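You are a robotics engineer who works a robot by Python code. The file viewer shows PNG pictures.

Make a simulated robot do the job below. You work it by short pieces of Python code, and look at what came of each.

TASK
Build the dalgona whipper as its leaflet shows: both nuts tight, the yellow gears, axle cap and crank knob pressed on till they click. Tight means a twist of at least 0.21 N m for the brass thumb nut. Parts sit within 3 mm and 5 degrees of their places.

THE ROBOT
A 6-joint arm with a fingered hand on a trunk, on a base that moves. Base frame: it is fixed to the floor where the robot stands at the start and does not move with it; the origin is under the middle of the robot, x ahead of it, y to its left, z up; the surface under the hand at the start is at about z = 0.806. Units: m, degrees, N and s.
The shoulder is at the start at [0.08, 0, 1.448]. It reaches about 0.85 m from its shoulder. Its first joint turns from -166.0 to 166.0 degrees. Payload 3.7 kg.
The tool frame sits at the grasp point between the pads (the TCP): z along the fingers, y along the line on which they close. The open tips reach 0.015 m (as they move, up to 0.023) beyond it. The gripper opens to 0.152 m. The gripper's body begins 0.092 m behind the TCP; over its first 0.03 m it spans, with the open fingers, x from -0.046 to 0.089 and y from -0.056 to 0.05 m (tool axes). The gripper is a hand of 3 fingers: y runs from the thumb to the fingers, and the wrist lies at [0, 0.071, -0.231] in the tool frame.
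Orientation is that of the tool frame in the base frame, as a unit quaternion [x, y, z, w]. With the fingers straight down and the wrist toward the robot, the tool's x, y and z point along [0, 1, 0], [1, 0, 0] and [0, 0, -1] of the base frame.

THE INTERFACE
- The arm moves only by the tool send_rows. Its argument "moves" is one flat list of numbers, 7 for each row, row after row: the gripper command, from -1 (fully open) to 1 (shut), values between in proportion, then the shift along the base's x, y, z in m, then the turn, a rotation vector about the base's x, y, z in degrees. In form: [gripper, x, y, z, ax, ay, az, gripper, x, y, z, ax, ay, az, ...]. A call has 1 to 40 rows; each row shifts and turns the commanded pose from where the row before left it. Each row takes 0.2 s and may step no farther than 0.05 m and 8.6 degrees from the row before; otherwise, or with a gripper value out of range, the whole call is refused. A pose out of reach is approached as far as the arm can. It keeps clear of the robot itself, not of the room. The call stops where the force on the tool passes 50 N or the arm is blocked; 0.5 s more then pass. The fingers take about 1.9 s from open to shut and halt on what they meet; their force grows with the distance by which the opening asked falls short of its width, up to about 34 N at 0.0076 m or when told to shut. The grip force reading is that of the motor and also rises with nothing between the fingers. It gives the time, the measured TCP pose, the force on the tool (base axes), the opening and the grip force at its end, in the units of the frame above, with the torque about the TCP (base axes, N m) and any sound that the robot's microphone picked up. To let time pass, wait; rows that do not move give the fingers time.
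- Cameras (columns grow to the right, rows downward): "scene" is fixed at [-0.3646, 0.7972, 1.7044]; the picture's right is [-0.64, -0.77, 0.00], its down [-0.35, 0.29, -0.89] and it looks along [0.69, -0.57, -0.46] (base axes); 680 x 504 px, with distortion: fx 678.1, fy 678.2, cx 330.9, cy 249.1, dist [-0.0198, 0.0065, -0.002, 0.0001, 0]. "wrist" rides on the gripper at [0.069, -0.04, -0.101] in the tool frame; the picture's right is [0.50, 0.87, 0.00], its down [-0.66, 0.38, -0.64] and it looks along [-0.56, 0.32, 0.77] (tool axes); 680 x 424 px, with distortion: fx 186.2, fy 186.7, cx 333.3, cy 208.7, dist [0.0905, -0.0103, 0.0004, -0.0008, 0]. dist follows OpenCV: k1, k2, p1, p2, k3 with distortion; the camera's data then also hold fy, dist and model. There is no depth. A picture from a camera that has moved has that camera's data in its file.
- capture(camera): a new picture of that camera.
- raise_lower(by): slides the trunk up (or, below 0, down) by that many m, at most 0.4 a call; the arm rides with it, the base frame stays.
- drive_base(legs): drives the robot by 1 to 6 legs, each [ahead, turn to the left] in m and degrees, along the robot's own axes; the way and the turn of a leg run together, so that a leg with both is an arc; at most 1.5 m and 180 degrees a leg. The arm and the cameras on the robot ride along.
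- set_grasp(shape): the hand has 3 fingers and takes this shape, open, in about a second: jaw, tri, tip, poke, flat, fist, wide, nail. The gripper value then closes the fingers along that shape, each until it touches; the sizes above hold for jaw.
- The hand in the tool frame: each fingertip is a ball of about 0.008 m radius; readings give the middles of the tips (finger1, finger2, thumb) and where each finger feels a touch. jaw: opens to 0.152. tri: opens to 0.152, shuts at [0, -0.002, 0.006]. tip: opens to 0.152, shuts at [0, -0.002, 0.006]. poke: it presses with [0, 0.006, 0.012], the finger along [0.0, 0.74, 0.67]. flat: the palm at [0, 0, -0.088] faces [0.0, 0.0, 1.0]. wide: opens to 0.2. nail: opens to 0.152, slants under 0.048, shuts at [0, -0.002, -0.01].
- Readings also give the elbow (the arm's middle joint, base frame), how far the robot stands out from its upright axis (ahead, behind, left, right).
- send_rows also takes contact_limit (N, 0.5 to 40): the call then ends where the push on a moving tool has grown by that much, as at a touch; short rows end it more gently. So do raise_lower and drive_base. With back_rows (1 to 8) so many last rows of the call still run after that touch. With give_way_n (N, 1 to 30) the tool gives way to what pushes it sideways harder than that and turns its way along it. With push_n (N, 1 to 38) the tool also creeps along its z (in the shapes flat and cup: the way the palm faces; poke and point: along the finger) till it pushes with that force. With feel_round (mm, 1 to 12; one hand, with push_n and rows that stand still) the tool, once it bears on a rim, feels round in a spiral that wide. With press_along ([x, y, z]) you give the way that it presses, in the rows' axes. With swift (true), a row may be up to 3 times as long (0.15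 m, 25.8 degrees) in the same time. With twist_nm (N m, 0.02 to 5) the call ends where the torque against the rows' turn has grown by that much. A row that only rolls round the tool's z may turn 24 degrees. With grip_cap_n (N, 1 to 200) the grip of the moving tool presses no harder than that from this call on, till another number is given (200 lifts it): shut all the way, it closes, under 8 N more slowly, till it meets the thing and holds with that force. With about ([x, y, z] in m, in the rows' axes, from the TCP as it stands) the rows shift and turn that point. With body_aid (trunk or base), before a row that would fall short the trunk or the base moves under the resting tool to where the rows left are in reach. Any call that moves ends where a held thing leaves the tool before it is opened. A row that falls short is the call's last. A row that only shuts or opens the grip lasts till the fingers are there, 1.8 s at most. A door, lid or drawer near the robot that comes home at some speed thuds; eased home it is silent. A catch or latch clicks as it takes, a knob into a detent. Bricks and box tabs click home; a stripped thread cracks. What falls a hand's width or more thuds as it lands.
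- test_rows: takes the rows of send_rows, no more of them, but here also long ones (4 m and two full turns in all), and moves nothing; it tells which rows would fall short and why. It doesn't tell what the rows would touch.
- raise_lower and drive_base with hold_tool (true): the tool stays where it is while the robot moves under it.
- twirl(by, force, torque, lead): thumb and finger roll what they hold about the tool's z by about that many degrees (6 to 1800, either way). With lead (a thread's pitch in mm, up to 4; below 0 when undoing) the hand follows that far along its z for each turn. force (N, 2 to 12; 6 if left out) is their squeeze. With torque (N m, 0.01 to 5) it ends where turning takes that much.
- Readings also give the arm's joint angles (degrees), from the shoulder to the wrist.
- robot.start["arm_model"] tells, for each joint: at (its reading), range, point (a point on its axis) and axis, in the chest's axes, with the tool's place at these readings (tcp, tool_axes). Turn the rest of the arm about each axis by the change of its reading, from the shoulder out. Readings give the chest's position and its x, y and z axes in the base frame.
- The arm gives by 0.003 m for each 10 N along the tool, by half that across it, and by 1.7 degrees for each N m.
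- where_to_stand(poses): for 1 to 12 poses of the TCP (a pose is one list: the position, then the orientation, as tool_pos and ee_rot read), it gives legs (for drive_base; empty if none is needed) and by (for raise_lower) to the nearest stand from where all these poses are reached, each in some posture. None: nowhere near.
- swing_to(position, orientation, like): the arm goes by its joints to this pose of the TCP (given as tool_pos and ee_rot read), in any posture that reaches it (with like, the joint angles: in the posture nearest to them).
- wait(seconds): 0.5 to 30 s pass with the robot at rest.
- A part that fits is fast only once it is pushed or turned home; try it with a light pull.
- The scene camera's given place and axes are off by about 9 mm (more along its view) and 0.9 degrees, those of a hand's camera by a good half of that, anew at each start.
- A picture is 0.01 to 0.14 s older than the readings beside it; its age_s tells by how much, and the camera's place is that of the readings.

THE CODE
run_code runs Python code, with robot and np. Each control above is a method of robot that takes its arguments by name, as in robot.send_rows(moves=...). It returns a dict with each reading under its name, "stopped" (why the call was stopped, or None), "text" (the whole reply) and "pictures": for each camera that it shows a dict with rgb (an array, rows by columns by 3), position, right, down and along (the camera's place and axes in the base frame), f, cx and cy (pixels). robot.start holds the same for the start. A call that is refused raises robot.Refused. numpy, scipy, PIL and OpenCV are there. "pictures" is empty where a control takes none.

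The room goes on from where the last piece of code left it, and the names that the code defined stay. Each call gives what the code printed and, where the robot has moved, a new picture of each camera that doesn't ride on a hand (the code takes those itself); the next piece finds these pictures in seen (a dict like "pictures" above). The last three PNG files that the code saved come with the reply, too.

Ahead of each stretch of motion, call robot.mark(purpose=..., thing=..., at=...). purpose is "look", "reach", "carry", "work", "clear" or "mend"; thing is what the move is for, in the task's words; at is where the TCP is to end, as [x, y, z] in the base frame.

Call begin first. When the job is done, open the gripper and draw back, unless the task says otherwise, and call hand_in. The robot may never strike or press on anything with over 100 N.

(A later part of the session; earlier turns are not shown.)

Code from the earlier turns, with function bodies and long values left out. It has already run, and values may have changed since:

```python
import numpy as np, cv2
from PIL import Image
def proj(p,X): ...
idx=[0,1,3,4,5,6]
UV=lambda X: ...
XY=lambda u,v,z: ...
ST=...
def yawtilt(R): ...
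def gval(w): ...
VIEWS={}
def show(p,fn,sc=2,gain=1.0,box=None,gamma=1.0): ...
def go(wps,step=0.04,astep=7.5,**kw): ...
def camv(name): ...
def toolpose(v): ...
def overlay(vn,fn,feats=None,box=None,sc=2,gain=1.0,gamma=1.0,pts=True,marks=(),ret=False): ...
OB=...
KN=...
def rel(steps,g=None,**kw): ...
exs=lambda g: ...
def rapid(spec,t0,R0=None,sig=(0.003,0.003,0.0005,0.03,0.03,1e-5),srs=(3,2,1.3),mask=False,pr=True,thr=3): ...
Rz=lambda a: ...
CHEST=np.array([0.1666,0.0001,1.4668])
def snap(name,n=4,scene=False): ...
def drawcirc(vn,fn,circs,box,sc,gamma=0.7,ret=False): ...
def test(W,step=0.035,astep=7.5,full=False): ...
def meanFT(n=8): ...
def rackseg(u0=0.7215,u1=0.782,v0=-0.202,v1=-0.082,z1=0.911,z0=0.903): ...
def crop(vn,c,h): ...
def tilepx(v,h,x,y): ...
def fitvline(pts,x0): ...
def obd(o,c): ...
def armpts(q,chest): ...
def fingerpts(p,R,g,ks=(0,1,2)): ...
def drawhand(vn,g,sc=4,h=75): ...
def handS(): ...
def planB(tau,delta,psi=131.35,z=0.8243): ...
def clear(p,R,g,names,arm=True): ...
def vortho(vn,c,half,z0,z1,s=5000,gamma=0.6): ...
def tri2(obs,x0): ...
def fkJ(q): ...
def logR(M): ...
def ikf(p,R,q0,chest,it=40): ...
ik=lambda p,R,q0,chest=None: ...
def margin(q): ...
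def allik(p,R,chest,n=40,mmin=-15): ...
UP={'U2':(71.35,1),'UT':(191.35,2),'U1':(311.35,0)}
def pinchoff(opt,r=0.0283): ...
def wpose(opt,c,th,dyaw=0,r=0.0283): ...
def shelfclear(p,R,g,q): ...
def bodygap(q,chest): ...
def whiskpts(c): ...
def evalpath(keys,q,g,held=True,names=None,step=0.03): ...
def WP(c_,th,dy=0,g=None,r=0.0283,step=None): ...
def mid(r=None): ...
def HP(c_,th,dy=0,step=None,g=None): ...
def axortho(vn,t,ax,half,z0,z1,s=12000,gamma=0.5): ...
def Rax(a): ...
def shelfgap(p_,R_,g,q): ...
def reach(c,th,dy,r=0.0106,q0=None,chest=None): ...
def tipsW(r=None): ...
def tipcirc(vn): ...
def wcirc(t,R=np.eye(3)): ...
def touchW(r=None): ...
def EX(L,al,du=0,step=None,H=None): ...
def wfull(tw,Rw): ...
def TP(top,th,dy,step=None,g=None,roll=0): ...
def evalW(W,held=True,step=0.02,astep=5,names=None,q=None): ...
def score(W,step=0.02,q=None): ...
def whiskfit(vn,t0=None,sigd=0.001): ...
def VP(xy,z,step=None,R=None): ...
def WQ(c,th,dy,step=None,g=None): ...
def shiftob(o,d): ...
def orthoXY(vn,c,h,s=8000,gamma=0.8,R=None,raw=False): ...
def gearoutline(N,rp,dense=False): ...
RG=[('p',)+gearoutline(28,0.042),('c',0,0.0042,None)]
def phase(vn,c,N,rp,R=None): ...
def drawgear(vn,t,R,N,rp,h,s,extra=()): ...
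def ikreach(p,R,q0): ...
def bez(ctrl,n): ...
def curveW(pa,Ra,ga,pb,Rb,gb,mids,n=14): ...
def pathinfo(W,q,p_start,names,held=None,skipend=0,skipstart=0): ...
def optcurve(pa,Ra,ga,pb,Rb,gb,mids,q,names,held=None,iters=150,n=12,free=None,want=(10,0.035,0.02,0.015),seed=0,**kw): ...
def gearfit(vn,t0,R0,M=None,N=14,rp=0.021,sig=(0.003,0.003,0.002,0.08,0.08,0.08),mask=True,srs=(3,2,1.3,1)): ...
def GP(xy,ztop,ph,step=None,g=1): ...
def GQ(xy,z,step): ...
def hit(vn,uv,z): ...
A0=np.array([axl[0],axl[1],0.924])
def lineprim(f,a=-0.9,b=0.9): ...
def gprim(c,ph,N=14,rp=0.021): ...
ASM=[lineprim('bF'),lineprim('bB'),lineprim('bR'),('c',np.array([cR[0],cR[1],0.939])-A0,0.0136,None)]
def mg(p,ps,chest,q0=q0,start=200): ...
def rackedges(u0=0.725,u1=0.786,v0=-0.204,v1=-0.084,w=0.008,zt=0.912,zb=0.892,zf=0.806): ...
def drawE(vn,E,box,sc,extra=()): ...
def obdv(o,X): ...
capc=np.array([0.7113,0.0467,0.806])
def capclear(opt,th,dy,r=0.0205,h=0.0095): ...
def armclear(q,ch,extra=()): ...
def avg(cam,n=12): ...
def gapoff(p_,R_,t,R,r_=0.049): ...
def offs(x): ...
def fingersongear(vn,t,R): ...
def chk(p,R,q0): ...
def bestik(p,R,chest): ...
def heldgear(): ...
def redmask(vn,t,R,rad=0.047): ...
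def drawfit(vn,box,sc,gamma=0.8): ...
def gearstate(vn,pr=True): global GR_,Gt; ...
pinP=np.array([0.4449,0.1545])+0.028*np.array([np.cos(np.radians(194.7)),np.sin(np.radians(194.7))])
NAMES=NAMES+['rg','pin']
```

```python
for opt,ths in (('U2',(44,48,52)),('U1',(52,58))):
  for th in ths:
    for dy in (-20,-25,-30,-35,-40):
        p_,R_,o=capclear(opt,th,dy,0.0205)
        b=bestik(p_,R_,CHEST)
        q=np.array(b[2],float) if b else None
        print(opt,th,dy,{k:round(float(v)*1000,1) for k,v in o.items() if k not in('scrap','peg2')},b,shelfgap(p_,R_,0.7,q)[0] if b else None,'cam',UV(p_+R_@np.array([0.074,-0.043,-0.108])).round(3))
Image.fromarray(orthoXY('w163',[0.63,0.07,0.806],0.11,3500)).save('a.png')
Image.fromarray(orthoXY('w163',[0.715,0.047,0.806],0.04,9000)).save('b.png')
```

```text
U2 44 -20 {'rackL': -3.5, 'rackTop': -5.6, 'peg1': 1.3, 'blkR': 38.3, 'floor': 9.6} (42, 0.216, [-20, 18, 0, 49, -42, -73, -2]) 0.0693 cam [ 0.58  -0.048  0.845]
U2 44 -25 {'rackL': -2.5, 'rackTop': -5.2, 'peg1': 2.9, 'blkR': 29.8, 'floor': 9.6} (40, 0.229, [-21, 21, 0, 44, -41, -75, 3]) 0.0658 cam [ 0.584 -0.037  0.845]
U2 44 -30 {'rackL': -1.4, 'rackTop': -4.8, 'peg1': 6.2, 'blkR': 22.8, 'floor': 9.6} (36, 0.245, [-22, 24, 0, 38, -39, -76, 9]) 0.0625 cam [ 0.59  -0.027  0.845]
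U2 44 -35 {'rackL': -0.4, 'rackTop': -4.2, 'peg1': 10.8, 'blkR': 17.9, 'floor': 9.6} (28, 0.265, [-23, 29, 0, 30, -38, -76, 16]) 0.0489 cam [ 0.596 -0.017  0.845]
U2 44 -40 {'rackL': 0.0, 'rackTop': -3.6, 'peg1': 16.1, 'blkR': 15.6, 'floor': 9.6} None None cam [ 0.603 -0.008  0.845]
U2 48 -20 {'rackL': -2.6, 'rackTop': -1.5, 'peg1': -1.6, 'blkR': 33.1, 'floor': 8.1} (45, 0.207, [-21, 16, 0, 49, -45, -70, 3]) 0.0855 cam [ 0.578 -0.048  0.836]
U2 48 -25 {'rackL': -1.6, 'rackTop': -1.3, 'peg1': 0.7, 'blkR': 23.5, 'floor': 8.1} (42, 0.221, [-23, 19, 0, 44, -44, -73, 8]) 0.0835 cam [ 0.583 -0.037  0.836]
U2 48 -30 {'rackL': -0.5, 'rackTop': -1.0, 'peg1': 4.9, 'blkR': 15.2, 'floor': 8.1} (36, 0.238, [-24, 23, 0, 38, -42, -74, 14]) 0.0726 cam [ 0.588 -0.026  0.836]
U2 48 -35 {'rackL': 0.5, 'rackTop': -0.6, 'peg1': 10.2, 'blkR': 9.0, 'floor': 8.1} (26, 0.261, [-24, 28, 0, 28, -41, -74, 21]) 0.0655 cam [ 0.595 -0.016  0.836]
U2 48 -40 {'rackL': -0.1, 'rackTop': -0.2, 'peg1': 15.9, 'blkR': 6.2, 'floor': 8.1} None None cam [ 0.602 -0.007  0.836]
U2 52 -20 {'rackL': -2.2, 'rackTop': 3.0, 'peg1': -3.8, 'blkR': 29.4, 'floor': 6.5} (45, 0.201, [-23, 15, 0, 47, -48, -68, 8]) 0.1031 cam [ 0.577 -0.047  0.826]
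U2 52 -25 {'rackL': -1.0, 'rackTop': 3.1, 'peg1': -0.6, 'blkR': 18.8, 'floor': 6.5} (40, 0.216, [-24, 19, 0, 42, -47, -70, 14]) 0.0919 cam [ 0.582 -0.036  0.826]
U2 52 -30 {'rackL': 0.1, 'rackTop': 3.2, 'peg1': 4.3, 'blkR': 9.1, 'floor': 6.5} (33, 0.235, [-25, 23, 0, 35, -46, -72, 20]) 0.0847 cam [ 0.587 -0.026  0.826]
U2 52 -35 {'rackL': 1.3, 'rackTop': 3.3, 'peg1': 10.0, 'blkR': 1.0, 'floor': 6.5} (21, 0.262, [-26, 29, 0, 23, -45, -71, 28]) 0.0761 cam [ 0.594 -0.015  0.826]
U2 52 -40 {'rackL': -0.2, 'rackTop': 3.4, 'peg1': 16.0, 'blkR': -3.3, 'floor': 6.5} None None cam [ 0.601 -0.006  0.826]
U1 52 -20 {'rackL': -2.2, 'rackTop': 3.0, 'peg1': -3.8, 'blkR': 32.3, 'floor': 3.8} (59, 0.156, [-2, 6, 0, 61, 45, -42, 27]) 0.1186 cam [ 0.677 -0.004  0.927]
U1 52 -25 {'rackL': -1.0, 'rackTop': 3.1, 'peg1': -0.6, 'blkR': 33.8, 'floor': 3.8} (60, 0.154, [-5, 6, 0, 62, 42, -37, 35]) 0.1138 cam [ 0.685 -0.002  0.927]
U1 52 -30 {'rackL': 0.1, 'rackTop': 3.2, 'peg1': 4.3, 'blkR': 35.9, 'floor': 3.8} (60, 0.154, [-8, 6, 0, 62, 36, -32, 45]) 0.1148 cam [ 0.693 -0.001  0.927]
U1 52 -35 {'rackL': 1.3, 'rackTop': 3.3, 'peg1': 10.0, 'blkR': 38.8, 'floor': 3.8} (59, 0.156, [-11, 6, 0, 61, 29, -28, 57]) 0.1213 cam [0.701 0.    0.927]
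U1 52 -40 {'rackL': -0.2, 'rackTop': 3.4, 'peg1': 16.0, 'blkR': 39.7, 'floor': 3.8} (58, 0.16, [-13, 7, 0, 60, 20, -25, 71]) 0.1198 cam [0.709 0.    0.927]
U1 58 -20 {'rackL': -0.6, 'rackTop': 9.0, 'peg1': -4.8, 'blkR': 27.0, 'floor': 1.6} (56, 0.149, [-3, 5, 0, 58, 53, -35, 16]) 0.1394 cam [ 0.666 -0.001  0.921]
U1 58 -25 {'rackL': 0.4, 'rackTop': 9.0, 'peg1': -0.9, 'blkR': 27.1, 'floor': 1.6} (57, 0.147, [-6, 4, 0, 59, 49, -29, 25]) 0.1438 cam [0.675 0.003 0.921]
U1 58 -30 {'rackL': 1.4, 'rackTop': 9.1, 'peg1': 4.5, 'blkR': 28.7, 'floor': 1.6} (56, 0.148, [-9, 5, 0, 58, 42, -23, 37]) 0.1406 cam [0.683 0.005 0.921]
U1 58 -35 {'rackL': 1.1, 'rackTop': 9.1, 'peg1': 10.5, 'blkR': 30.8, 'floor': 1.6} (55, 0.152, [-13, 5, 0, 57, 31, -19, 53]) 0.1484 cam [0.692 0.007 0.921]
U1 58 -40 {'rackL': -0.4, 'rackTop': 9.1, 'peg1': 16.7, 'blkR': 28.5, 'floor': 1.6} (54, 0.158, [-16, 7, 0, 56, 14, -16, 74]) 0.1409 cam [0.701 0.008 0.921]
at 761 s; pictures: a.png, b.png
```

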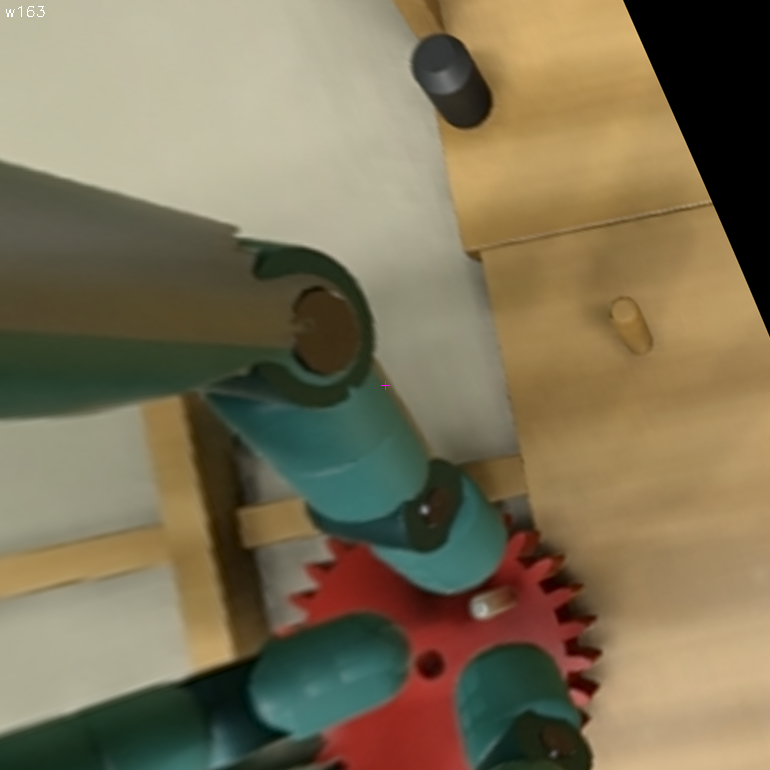

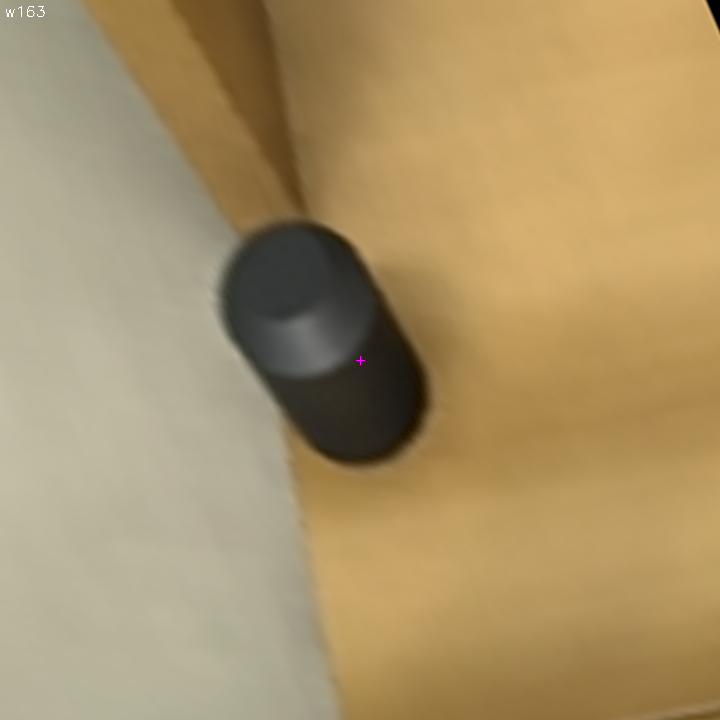

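```python
TH,DY=51,-31
hd=lambda dy:np.array([np.cos(np.radians(11.35+dy)),np.sin(np.radians(11.35+dy)),0])
def capW(c,r=0.0205,th=None,dy=None,h=0.0095):
    th=TH if th is None else th;dy=DY if dy is None else dy
    p_,R_=wpose('U2',np.array(c)+[0,0,h],th,dy,r);return p_-0.5*(r-0.016)*np.cos(np.radians(th))*hd(dy),R_,gval(2*(r-0.008))
wg=capW(capc);ppre=wg[0]-0.022*hd(DY)+[0,0,0.020]
print(wg[0],ppre,capclear('U2',TH,DY)[2])
OB['stick']=('b',0.594,0.606,-0.09,0.2,0.807)
NC=[n for n in NAMES if not n.startswith('br') or n in('br0','br1','br2','br3','br4','br5')]+['rackL','rackTop','blkR','stick']
pa=ST['p']+[0,0,0.022];Ra=ST['R'];qa,_=ikf(pa,Ra,ST['q'].copy(),CHEST)
mids=[[0.47,0.10,1.02,0.15,0,0,0],[0.62,0.03,0.93,0.75,0,0,0],list(ppre-0.02*hd(DY)+[0,0,0.03])+[1,0,0,0]]
mids=optcurve(pa,Ra,gval(0.016),ppre,wg[1],wg[2],mids,qa,NC,iters=160,n=14,skipend=1,skipstart=1,want=(5,0.035,0.02,0.018))
Wc=curveW(pa,Ra,gval(0.016),ppre,wg[1],wg[2],mids,20)
print(pathinfo(Wc,qa.copy(),pa,NC));print(mids)
q=qa.copy()
for w in Wc:
    q,m=chk(w[0],w[1],q);c=clear(w[0],w[1],w[2],NC);k=min(c,key=c.get);print(w[0],np.round(yawtilt(w[1]),1),m,k,round(c[k],3),q[idx].round(0))
```

```text
[0.7117 0.0466 0.8272] [0.6909 0.054  0.8472] {'rackL': np.float64(0.00036317464774232935), 'rackTop': np.float64(0.0021666015587293013), 'peg1': np.float64(0.005442070086227735), 'peg2': np.float64(0.06449850494754875), 'blkR': np.float64(0.00870003039506816), 'scrap': np.float64(0.09696909464995368), 'floor': np.float64(0.006936403296840374)}
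cost 0.427 {'m': 8.6, 'body': 0.058, 'shelf': 0.052, 'ob': (0.0183, 'rg', 1), 'L': 0.337, 'dq': 13.0, 'J': 134} [-27.  16.  53. -42. -82.  14.] iters 160
{'m': 7.9, 'body': 0.058, 'shelf': 0.052, 'ob': (0.013, 'rackL', 19), 'L': 0.337, 'dq': 9.3, 'J': 134, 'q': array([-27.3715,  15.7116,   0.    ,  52.9248, -42.3199, -82.1381,  14.0024])}
[[ 0.5004  0.0921  1.0056  0.1124 -2.9271  2.6222 -6.2008]
 [ 0.6179  0.0198  0.9058  0.6939 -0.0486 -0.1197 -3.8471]
 [ 0.655   0.0562  0.8537  0.6998  0.1312 13.8901 -8.0511]]
[0.4343 0.1356 0.9883] [149.    2.1] (8, 0.063, 0.142) axle 0.013 [ -55.  -13.  130.  -44. -107. -111.]
[0.4521 0.1243 0.9874] [144.    3.9] (10, 0.061, 0.1297) axle 0.015 [ -51.  -12.  130.  -44. -105. -109.]
[0.4703 0.1131 0.9839] [138.2   6.3] (12, 0.059, 0.1192) rg 0.018 [ -46.  -12.  128.  -45. -103. -106.]
[0.4886 0.1024 0.9782] [131.9   9.2] (14, 0.058, 0.1105) rg 0.017 [ -42.  -12.  126.  -45. -101. -101.]
[0.5068 0.0923 0.9707] [125.3  12.3] (16, 0.058, 0.1041) nutR 0.018 [-38. -12. 124. -46. -99. -96.]
[0.5247 0.0831 0.9618] [118.5  15.4] (18, 0.06, 0.1) nutR 0.018 [-35. -11. 121. -46. -97. -89.]
[0.5421 0.0748 0.9518] [111.7  18.5] (19, 0.065, 0.0975) nutR 0.019 [-33. -10. 117. -46. -96. -82.]
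[0.5588 0.0677 0.9412] [105.   21.4] (20, 0.071, 0.0969) nutR 0.019 [-30.  -9. 113. -47. -95. -75.]
[0.5748 0.0618 0.9302] [98.4 24. ] (21, 0.079, 0.0959) cornerB 0.02 [-29.  -7. 108. -47. -94. -67.]
[0.5898 0.057  0.9191] [92.1 26.4] (21, 0.09, 0.0947) cornerB 0.022 [-27.  -5. 103. -47. -94. -60.]
[0.6039 0.0535 0.9082] [86.1 28.6] (22, 0.101, 0.0853) cornerB 0.034 [-27.  -3.  98. -47. -93. -53.]
[0.617  0.0512 0.8976] [80.5 30.6] (22, 0.113, 0.0731) br0 0.035 [-26.  -1.  93. -46. -93. -46.]
[0.6291 0.0499 0.8877] [75.1 32.4] (22, 0.126, 0.0632) br0 0.026 [-25.   2.  88. -46. -93. -39.]
[0.6402 0.0495 0.8785] [70.2 34.2] (23, 0.139, 0.0561) cornerB 0.022 [-25.   4.  82. -45. -92. -32.]
[0.6503 0.0499 0.8703] [65.4 36.1] (24, 0.151, 0.0524) cornerB 0.02 [-25.   6.  77. -44. -91. -25.]
[0.6597 0.0508 0.8632] [60.9 38.1] (25, 0.163, 0.0518) cornerB 0.021 [-26.   9.  72. -44. -90. -18.]
[0.6682 0.052  0.8572] [56.3 40.5] (26, 0.174, 0.0542) cornerB 0.026 [-26.  11.  67. -43. -89. -11.]
[0.6762 0.0531 0.8526] [51.5 43.4] (28, 0.183, 0.0588) rackL 0.021 [-26.  13.  62. -43. -87.  -4.]
[0.6837 0.0539 0.8492] [46.3 46.8] (30, 0.191, 0.0653) rackL 0.017 [-27.  14.  57. -42. -85.   5.]
[0.6909 0.054  0.8472] [40.3 51. ] (33, 0.198, 0.0734) rackL 0.012 [-27.  16.  53. -42. -82.  14.]
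at 761 s; pictures: none, as the robot has not moved
```

```python
robot.mark(purpose='clear',thing='red gear',at=pa.round(4).tolist())
r=rel([[0,0,0.001,0,0,0,gval(0.011)],[0,0,0.003,0,0,0,gval(0.015)],[0,0,0.008,0,0,0,gval(0.016)],[0,0,0.010,0,0,0,gval(0.016)]])
snap('w178',scene=True)
tR,RR_=gearfit('w178',[0.4449,0.1545,0.950],Rz(194.7),M=RG,sig=(0.002,0.002,0.002,0.03,0.03,0.05))
VIEWS['w178']['mask']=redmask('w178',tR,RR_)
ta,Ra_=rapid({'w178':ASM},A0,np.eye(3),sig=(0.003,0.003,0.002,0.003,0.003,0.005),srs=(3,2,1.3,1),mask=True)
print(tR-ta)
show(VIEWS['w178'],'a.png',4,box=(200,90,440,290),gamma=0.8)
show(VIEWS['Sw178'],'b.png',6,box=(240,300,380,420),gamma=0.8)
```

```text
t 761.9 p [0.4178 0.1459 0.9873] yaw 153.18 tilt 1.15 F [0.1, 0.0, -0.5] T [0.01, 0.0, -0.01] w 0.0155 gf 0.0 q [-60.0, -12.8, 0.0, 130.4, -43.7, -108.2, -110.8] STOP: None
   > joints allow a turn about the tool's z of: [10.0, -60.0]
fit [0.4451 0.1547 0.9493] axis [ 0.0062 -0.0089  0.9999] yaw -163.37 sd [ 0.18  0.42  0.74 11.3  12.11  3.66] [('w178', 'p', 100, 0.21)]
   in tool [-0.0192 -0.02    0.0386] [-0.0022 -0.0287 -0.9996]
fit [0.4453 0.1546 0.9228] axis [-0.0026 -0.001   1.    ] yaw 0.14 sd [0.12 0.04 0.37 2.25 2.76 0.96] [('w178', 'l', 10, 0.33), ('w178', 'l', 11, 0.1), ('w178', 'l', 24, 0.08), ('w178', 'c', 37, 0.55)]
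[-0.0002  0.0002  0.0265]
at 762 s; pictures: scene, a.png, b.png
```

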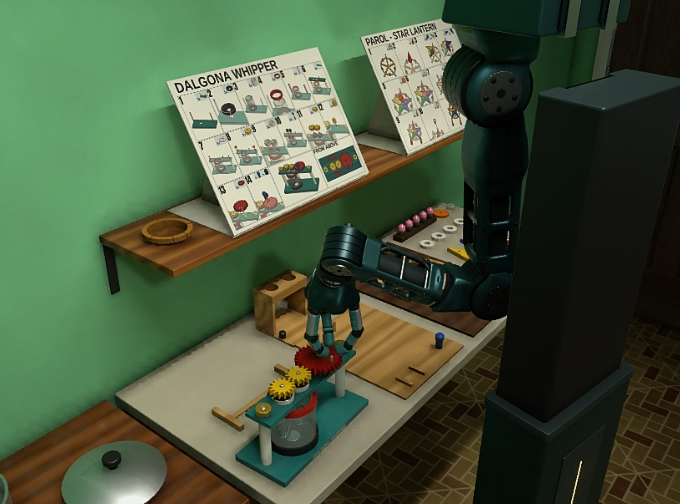

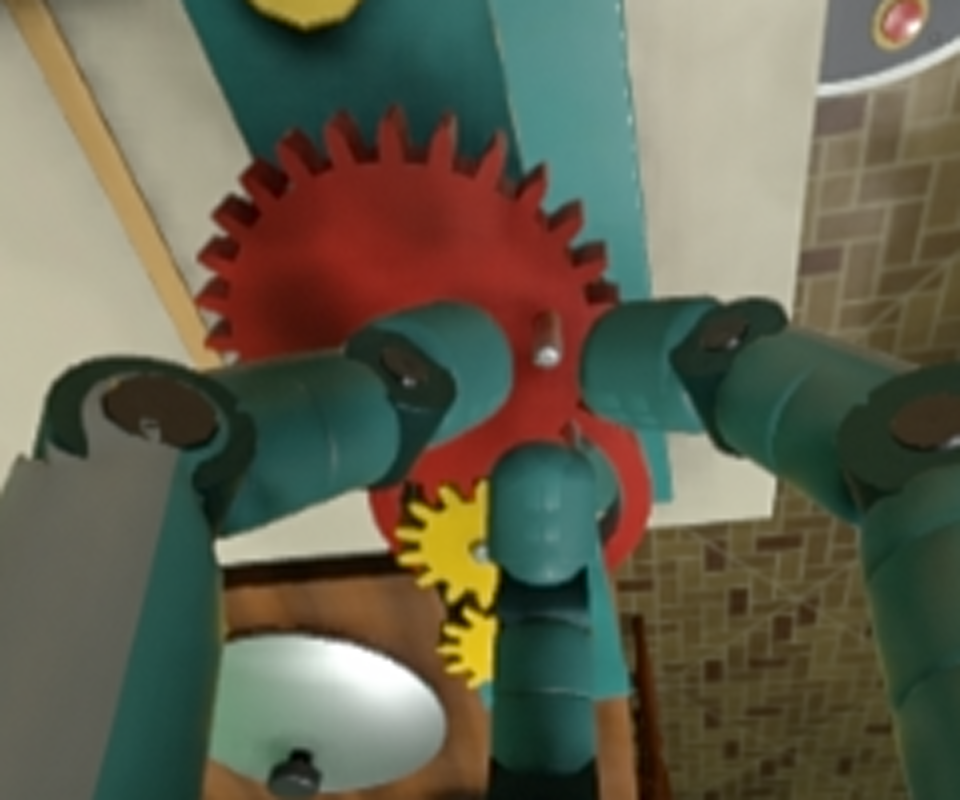

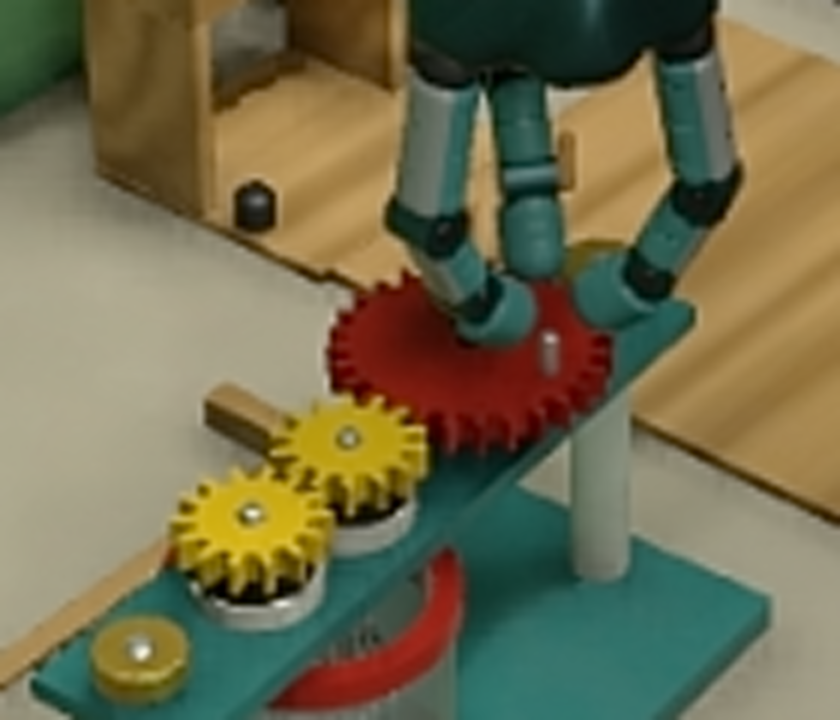

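```python
print(ST['last']['t'],ST['p'])
Wf=curveW(ST['p'],ST['R'],ST['g'],ppre,wg[1],gval(0.028),mids,20)
print(pathinfo(Wf,ST['q'].copy(),ST['p'],NAMES+['rackL','rackTop','blkR','stick'],skipend=1,skipstart=1))
tt=test(Wf,0.04,8.5);assert 'every row is in reach' in tt
robot.mark(purpose='reach',thing='axle cap',at=wg[0].round(4).tolist())
r=go(Wf,0.04,8.5)
snap('w179',scene=True)
show(VIEWS['w179'],'a.png',2,gamma=0.8)
show(VIEWS['Sw179'],'b.png',6,box=(240,260,400,400),gamma=0.8)
```

```text
761.9 [0.4177 0.1467 0.9874]
{'m': 7.9, 'body': 0.058, 'shelf': 0.052, 'ob': (0.0164, 'rackL', 18), 'L': 0.337, 'dq': 9.3, 'J': 134, 'q': array([-27.3715,  15.7116,   0.    ,  52.9248, -42.3199, -82.1381,  14.0024])}
20 rows: every row is in reach
fingertips at the last pose, as now bent (base frame): [[0.695, 0.067, 0.836], [0.705, 0.049, 0.855], [0.686, 0.041, 0.836]]
t 766.3 p [0.6913 0.0535 0.8465] yaw 40.39 tilt 50.88 F [-0.5, 0.0, -0.9] T [-0.04, 0.01, 0.03] w 0.0273 gf 0.1 q [-27.4, 16.0, 0.0, 52.4, -42.3, -82.2, 14.2] STOP: None
   > joints allow a turn about the tool's z of: [150.0, -170.0]
at 766 s; pictures: scene, a.png, b.png
```

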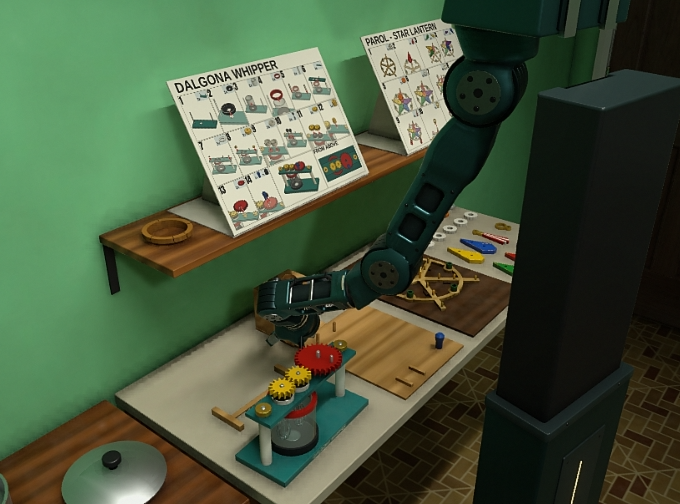

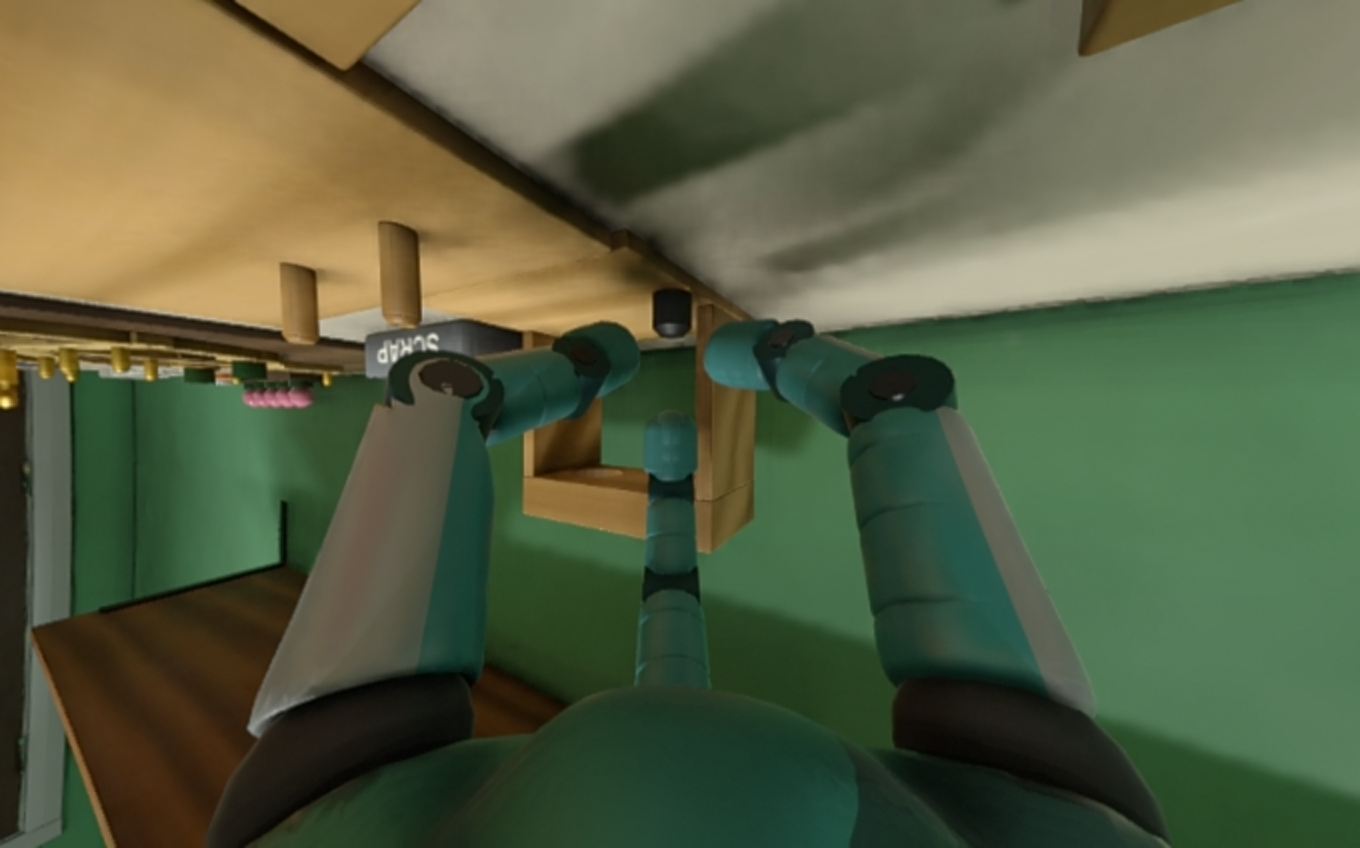

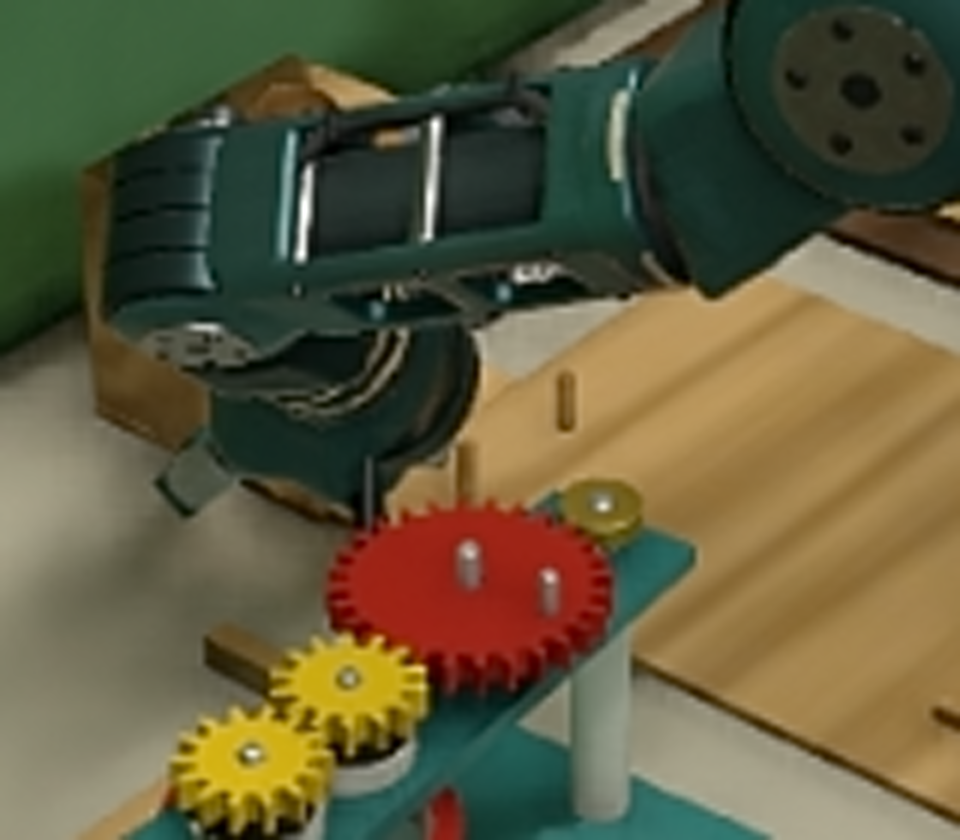

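```python
CAP=[('s',0.001,0.011,0.0078,None),('c',0.0,0.0078,[(-75,75)]),('c',0.016,0.005,[(110,250)])]
for vs in (['w163'],['w179'],['w163','w179']):
    tc,Rc=rapid({v:CAP for v in vs},capc,np.eye(3),sig=(0.003,0.003,0.0007,1e-4,1e-4,1e-5),srs=(3,2,1.3,1),mask=True)
def drawlines(vn,segs,box,sc,gamma=0.7,im=None,col=(255,0,255)):
    q=camv(vn);im=overlay(vn,None,[],box,sc,gamma=gamma,ret=True,pts=False) if im is None else im
    for a,b in segs:
        for uv in proj(q,np.array(a)+np.linspace(0,1,30)[:,None]*(np.array(b)-np.array(a))): cv2.circle(im,tuple(int(round(x)) for x in (uv-box[:2]+0.5)*sc-0.5),1,col,-1)
    return im
box=(290,110,400,290)
im=drawcirc('w179',None,[(tc,0.0078,(0,255,255)),(tc+[0,0,0.012],0.0078,(0,255,255)),(tc+[0,0,0.016],0.005,(0,255,255))],box,6,ret=True)
segs=[(XY(0.724,v,0.806),XY(0.724,v,0.912)) for v in (-0.092,-0.084)]+[(XY(0.724,-0.084,z),XY(0.724,-0.204,z)) for z in (0.89,0.912)]+[(XY(0.664,-0.082,0.806),XY(0.783,-0.082,0.806))]
Image.fromarray(drawlines('w179',segs,box,6,im=im)).save('a.png')
show(VIEWS['w179'],'b.png',14,box=(305,130,370,190),gamma=0.6)
```

```text
fit [0.7108 0.047  0.8063] axis [-0.  0.  1.] yaw 0.00 sd [0.31 0.2  0.39 0.1  0.1  0.01] [('w163', 's', 24, 0.11), ('w163', 'c', 20, 0.06), ('w163', 'c', 19, 0.24)]
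fit [0.7122 0.0468 0.8056] axis [-0.  0.  1.] yaw -0.00 sd [0.59 0.21 0.17 0.1  0.1  0.01] [('w179', 's', 24, 0.04), ('w179', 'c', 20, 0.14), ('w179', 'c', 19, 0.06)]
fit [0.7111 0.0472 0.8059] axis [0. 0. 1.] yaw -0.00 sd [0.06 0.04 0.05 0.1  0.1  0.01] [('w163', 's', 24, 0.15), ('w163', 'c', 20, 0.04), ('w163', 'c', 18, 0.17), ('w179', 's', 24, 0.04), ('w179', 'c', 20, 0.18), ('w179', 'c', 19, 0.11)]
at 766 s; pictures: a.png, b.png
```

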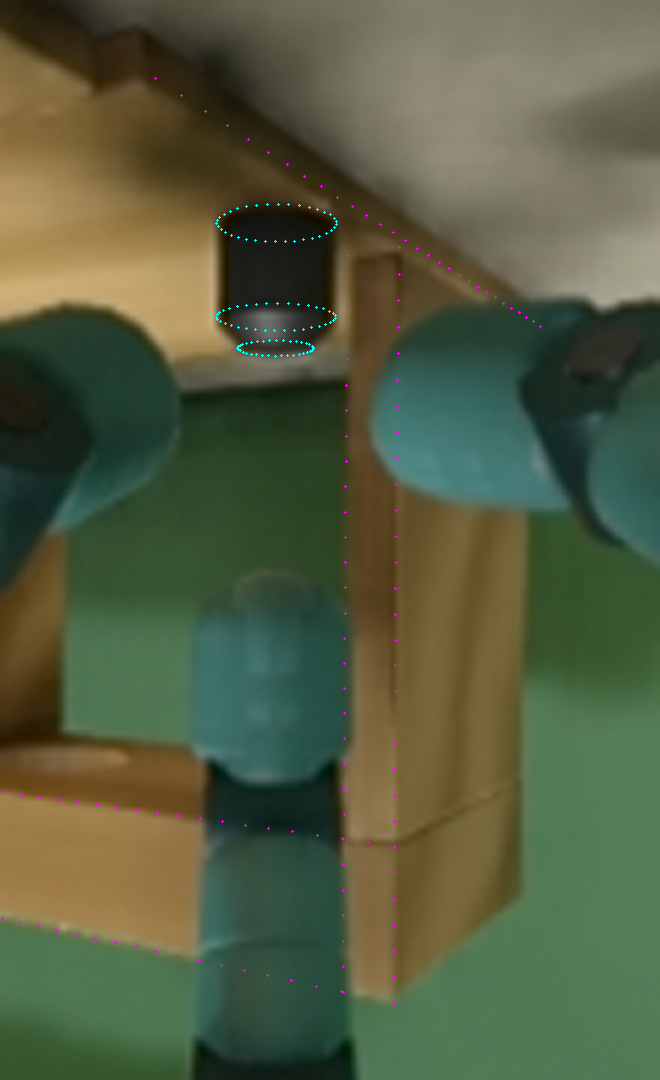

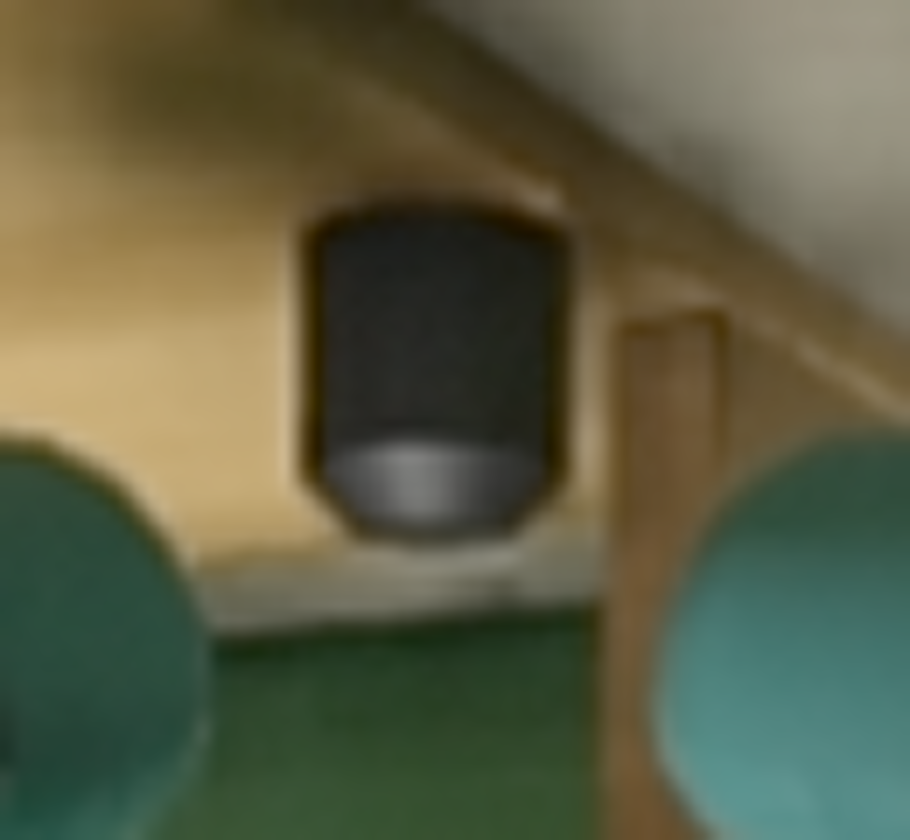

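```python
capc=np.array([0.7113,0.0471,0.806])
wg=capW(capc);wg=(wg[0]-0.0015*hd(DY),wg[1],wg[2])
w1=(wg[0]-0.006*hd(DY)+[0,0,0.005],wg[1],wg[2],0.007)
r=go([w1],contact_limit=2)
snap('w180')
def capstate(vn,sigd=0.0007):
    tc,Rc=rapid({vn:CAP},capc,np.eye(3),sig=(sigd,sigd,0.001,1e-4,1e-4,1e-5),srs=(3,2,1.3,1),mask=True)
    p_,R_=toolpose(vn);T=[p_+R_@np.array(x) for x in ST['last']['fingertips']];h=hd(DY);l=np.array([-h[1],h[0],0])
    for k,x in enumerate(T): print('  tip',k,'fwd %.1f left %.1f up %.1f'%((x-tc)@h*1000,(x-tc)@l*1000,(x-tc)[2]*1000),'wall %.1f'%(obd(OB['rackL'],x-tc+capc)*1000-8.5))
    return tc
tc=capstate('w180')
show(VIEWS['w180'],'a.png',7,box=(270,130,400,260),gamma=0.65)
```

```text
t 767.7 p [0.7031 0.0494 0.8343] yaw 40.39 tilt 50.78 F [0.6, -0.1, -0.6] T [-0.02, 0.02, 0.01] w 0.0251 gf 0.1 q [-25.8, 20.4, 0.0, 41.9, -43.4, -76.5, 17.3] STOP: None
   > joints allow a turn about the tool's z of: [150.0, -30.0]
fit [0.7114 0.0468 0.8059] axis [-0. -0.  1.] yaw 0.00 sd [0.46 0.16 0.12 0.1  0.1  0.01] [('w180', 's', 14, 0.02), ('w180', 'c', 20, 0.12), ('w180', 'c', 13, 0.56)]
  tip 0 fwd -10.0 left 18.0 up 14.8 wall 11.3
  tip 1 fwd 9.4 left 0.5 up 38.7 wall 2.5
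  tip 2 fwd -10.2 left -17.7 up 15.1 wall 28.6
at 768 s; pictures: scene, a.png
```

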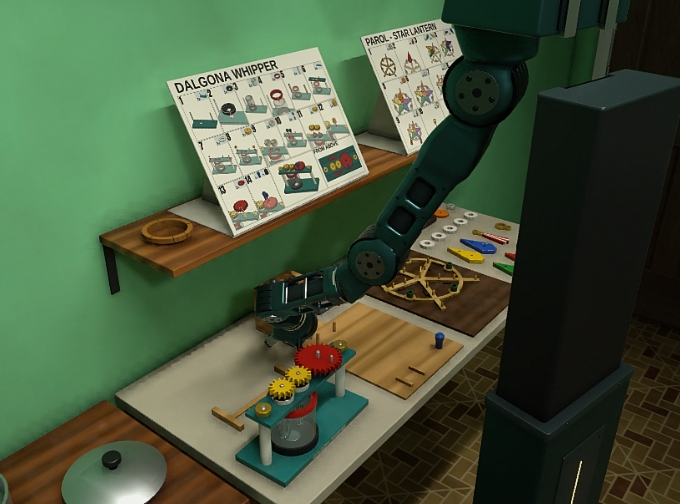

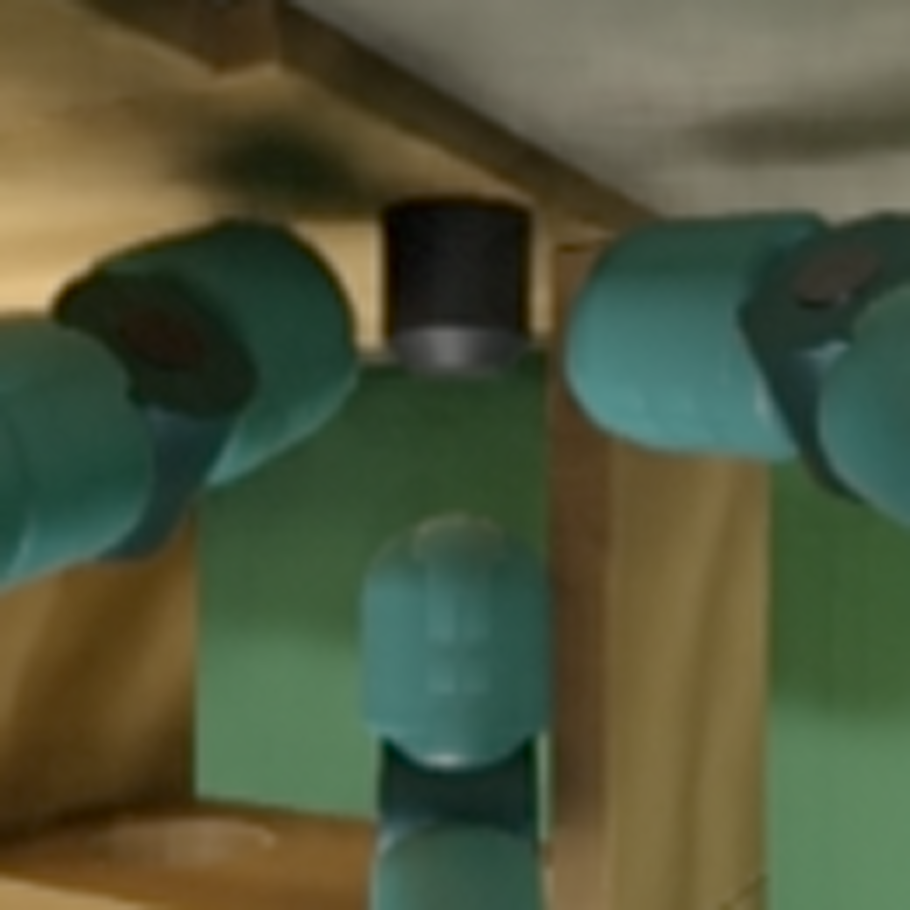

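```python
h=hd(DY);l=np.array([-h[1],h[0],0])
s1=0.004*h-0.0009*l+[0,0,-0.002];s2=0.0033*h+[0,0,-0.002]
r=rel([list(s1),list(s2)]+[[0,0,-0.0007]]*4,contact_limit=1.6)
snap('w181');tc=capstate('w181')
show(VIEWS['w181'],'a.png',7,box=(270,130,400,260),gamma=0.65)
```

```text
t 769.4 p [0.7102 0.0471 0.828 ] yaw 40.22 tilt 50.92 F [0.7, -0.3, -0.2] T [-0.01, 0.02, -0.01] w 0.025 gf 0.0 q [-24.9, 23.0, 0.0, 35.9, -44.3, -73.4, 19.2] STOP: stopped in row 6: the force on the tool changed by as much as was asked; the commanded pose now lies on the row's line, as far along as the tool got
   > touch: [-, -, [0.0058, -0.0218, 0.016]]
   > joints allow a turn about the tool's z of: [140.0, -20.0]
   > stopped in row 6: the force on the tool changed by as much as was asked; the commanded pose now lies on the row's line, as far along as the tool got
fit [0.7114 0.0472 0.8061] axis [-0. -0.  1.] yaw 0.00 sd [0.41 0.17 0.08 0.1  0.1  0.01] [('w181', 's', 3, 0.08), ('w181', 'c', 20, 0.05), ('w181', 'c', 10, 0.03)]
  tip 0 fwd -2.6 left 17.0 up 9.4 wall 4.0
  tip 1 fwd 16.7 left -0.5 up 33.3 wall 2.9
  tip 2 fwd -2.9 left -18.7 up 9.6 wall 25.1
at 769 s; pictures: scene, a.png
```

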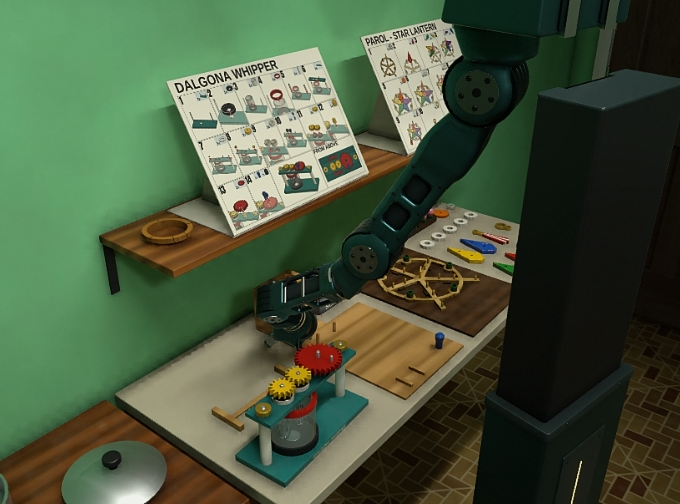

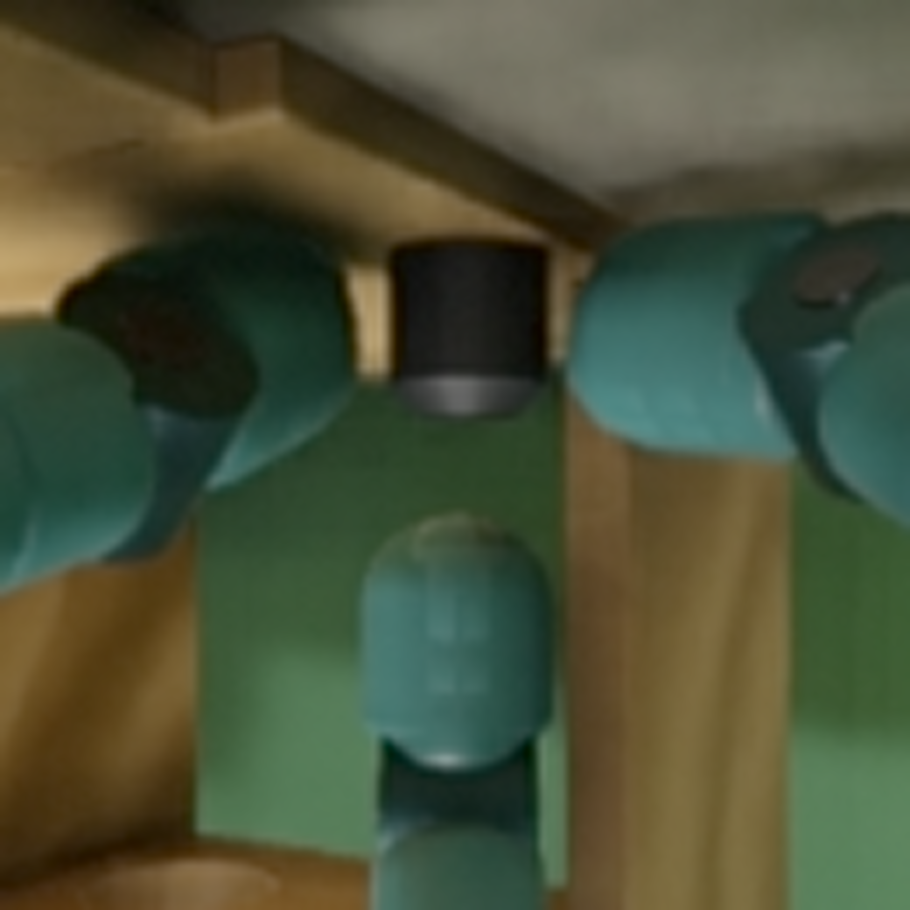

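```python
s1=0.0012*h+0.0005*l+[0,0,-0.0008]
r=rel([list(s1)+[0,0,0,ST['g']],[0,0,-0.0004,0,0,0,1]]+[[0,0,0,0,0,0,1]]*4,grip_cap_n=8)
print(r['fingertips'],r.get('touch'))
snap('w182');tc=capstate('w182',0.001)
show(VIEWS['w182'],'a.png',7,box=(270,130,400,260),gamma=0.55)
```

```text
t 771.2 p [0.7127 0.0472 0.826 ] yaw 40.10 tilt 50.90 F [-0.7, -0.4, -0.1] T [0.04, -0.02, 0.01] w 0.0136 gf 5.6 q [-24.8, 23.7, 0.0, 34.2, -44.5, -72.7, 19.8] STOP: None
   > mean force: [0.3, -0.04, -0.32]
   > touch: [[0.0112, 0.0035, 0.0052], [0.0012, 0.0004, 0.0051], [0.0032, -0.0111, 0.005]]
   > joints allow a turn about the tool's z of: [140.0, -10.0]
[[0.0147, 0.0091, 0.006], [-0.0051, 0.0034, 0.0046], [-0.0005, -0.015, 0.0046]] [[0.0112, 0.0035, 0.0052], [0.0012, 0.0004, 0.0051], [0.0032, -0.0111, 0.005]]
fit [0.7115 0.0475 0.8056] axis [-0.  0.  1.] yaw -0.00 sd [0.93 0.36 0.22 0.1  0.1  0.01] [('w182', 'c', 20, 0.16)]
  tip 0 fwd -0.4 left 14.6 up 10.5 wall 2.1
  tip 1 fwd 7.5 left -0.3 up 22.5 wall 4.0
  tip 2 fwd -0.8 left -13.9 up 12.2 wall 20.0
at 771 s; pictures: scene, a.png
```

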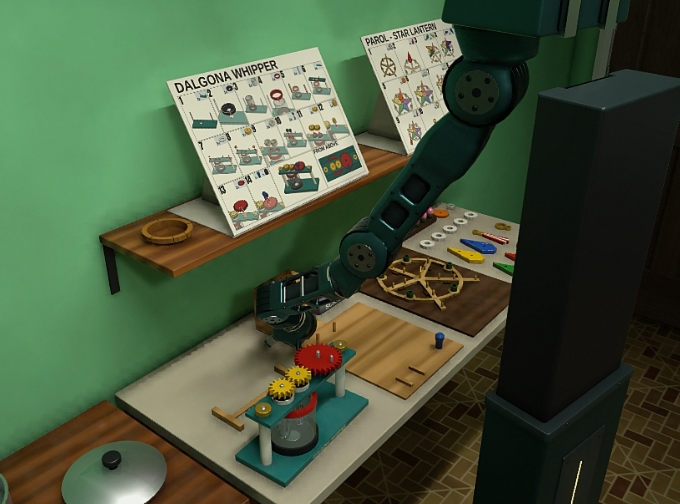

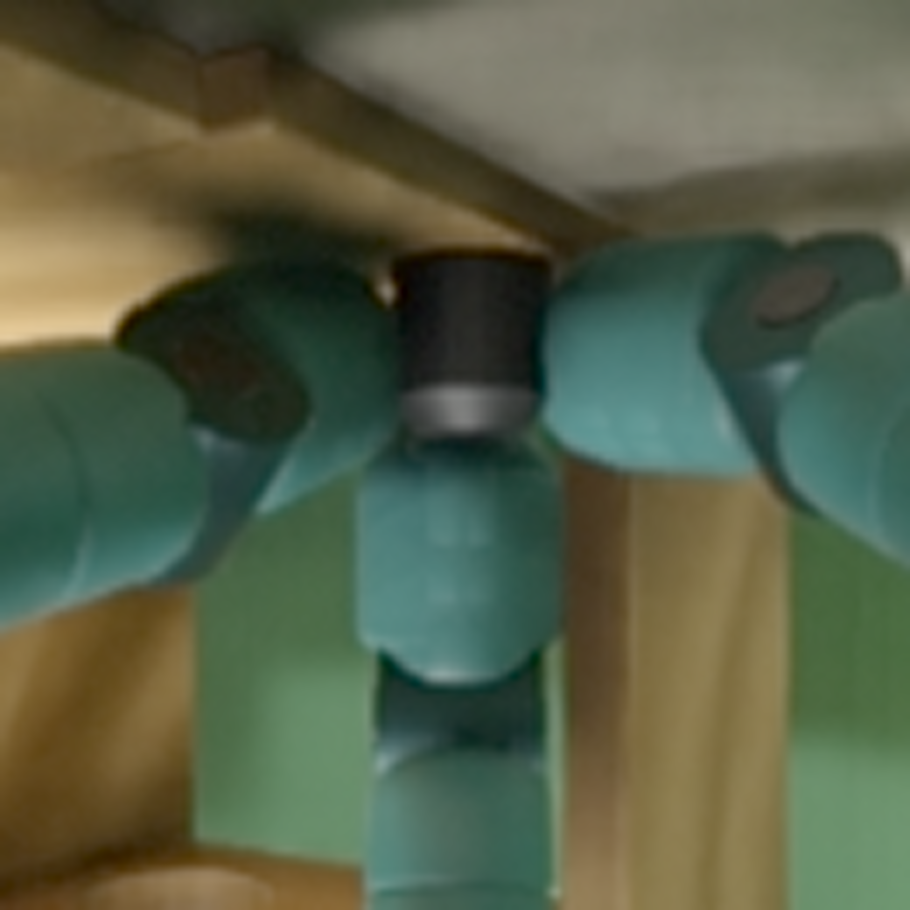

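```python
robot.mark(purpose='carry',thing='axle cap',at=wpose('U2',np.array([0.4449,0.1545,0.951+0.011]),51,20,0.016)[0].round(4).tolist())
pq,Rq=toolpose('w182');Ct=Rq.T@(tc-pq);CR=Rq.T.copy()
r=rel([list(-0.0005*h+[0,0,0.002]),list(-0.002*h+[0,0,0.003]),list(-0.004*h+[0,0,0.004])],g=1)
print(r['fingertips'],r.get('touch'))
snap('w183');p_,R_=toolpose('w183');print(p_+R_@Ct)
show(VIEWS['w183'],'a.png',7,box=(270,130,400,260),gamma=0.55)
```

```text
t 772.3 p [0.7063 0.0489 0.8366] yaw 40.22 tilt 50.92 F [0.5, -0.1, 0.9] T [0.03, -0.02, 0.0] w 0.0128 gf 5.5 q [-25.5, 20.2, 0.0, 43.2, -43.2, -77.0, 16.4] STOP: None
   > touch: [[0.0112, 0.0041, 0.005], [0.0012, -0.0008, 0.0046], [0.0027, -0.01, 0.0054]]
   > joints allow a turn about the tool's z of: [150.0, -40.0]
[[0.0147, 0.0091, 0.006], [-0.0051, 0.0034, 0.0046], [-0.0002, -0.0146, 0.0058]] [[0.0112, 0.0041, 0.005], [0.0012, -0.0008, 0.0046], [0.0027, -0.01, 0.0054]]
[0.7066 0.0503 0.8162]
at 772 s; pictures: scene, a.png
```

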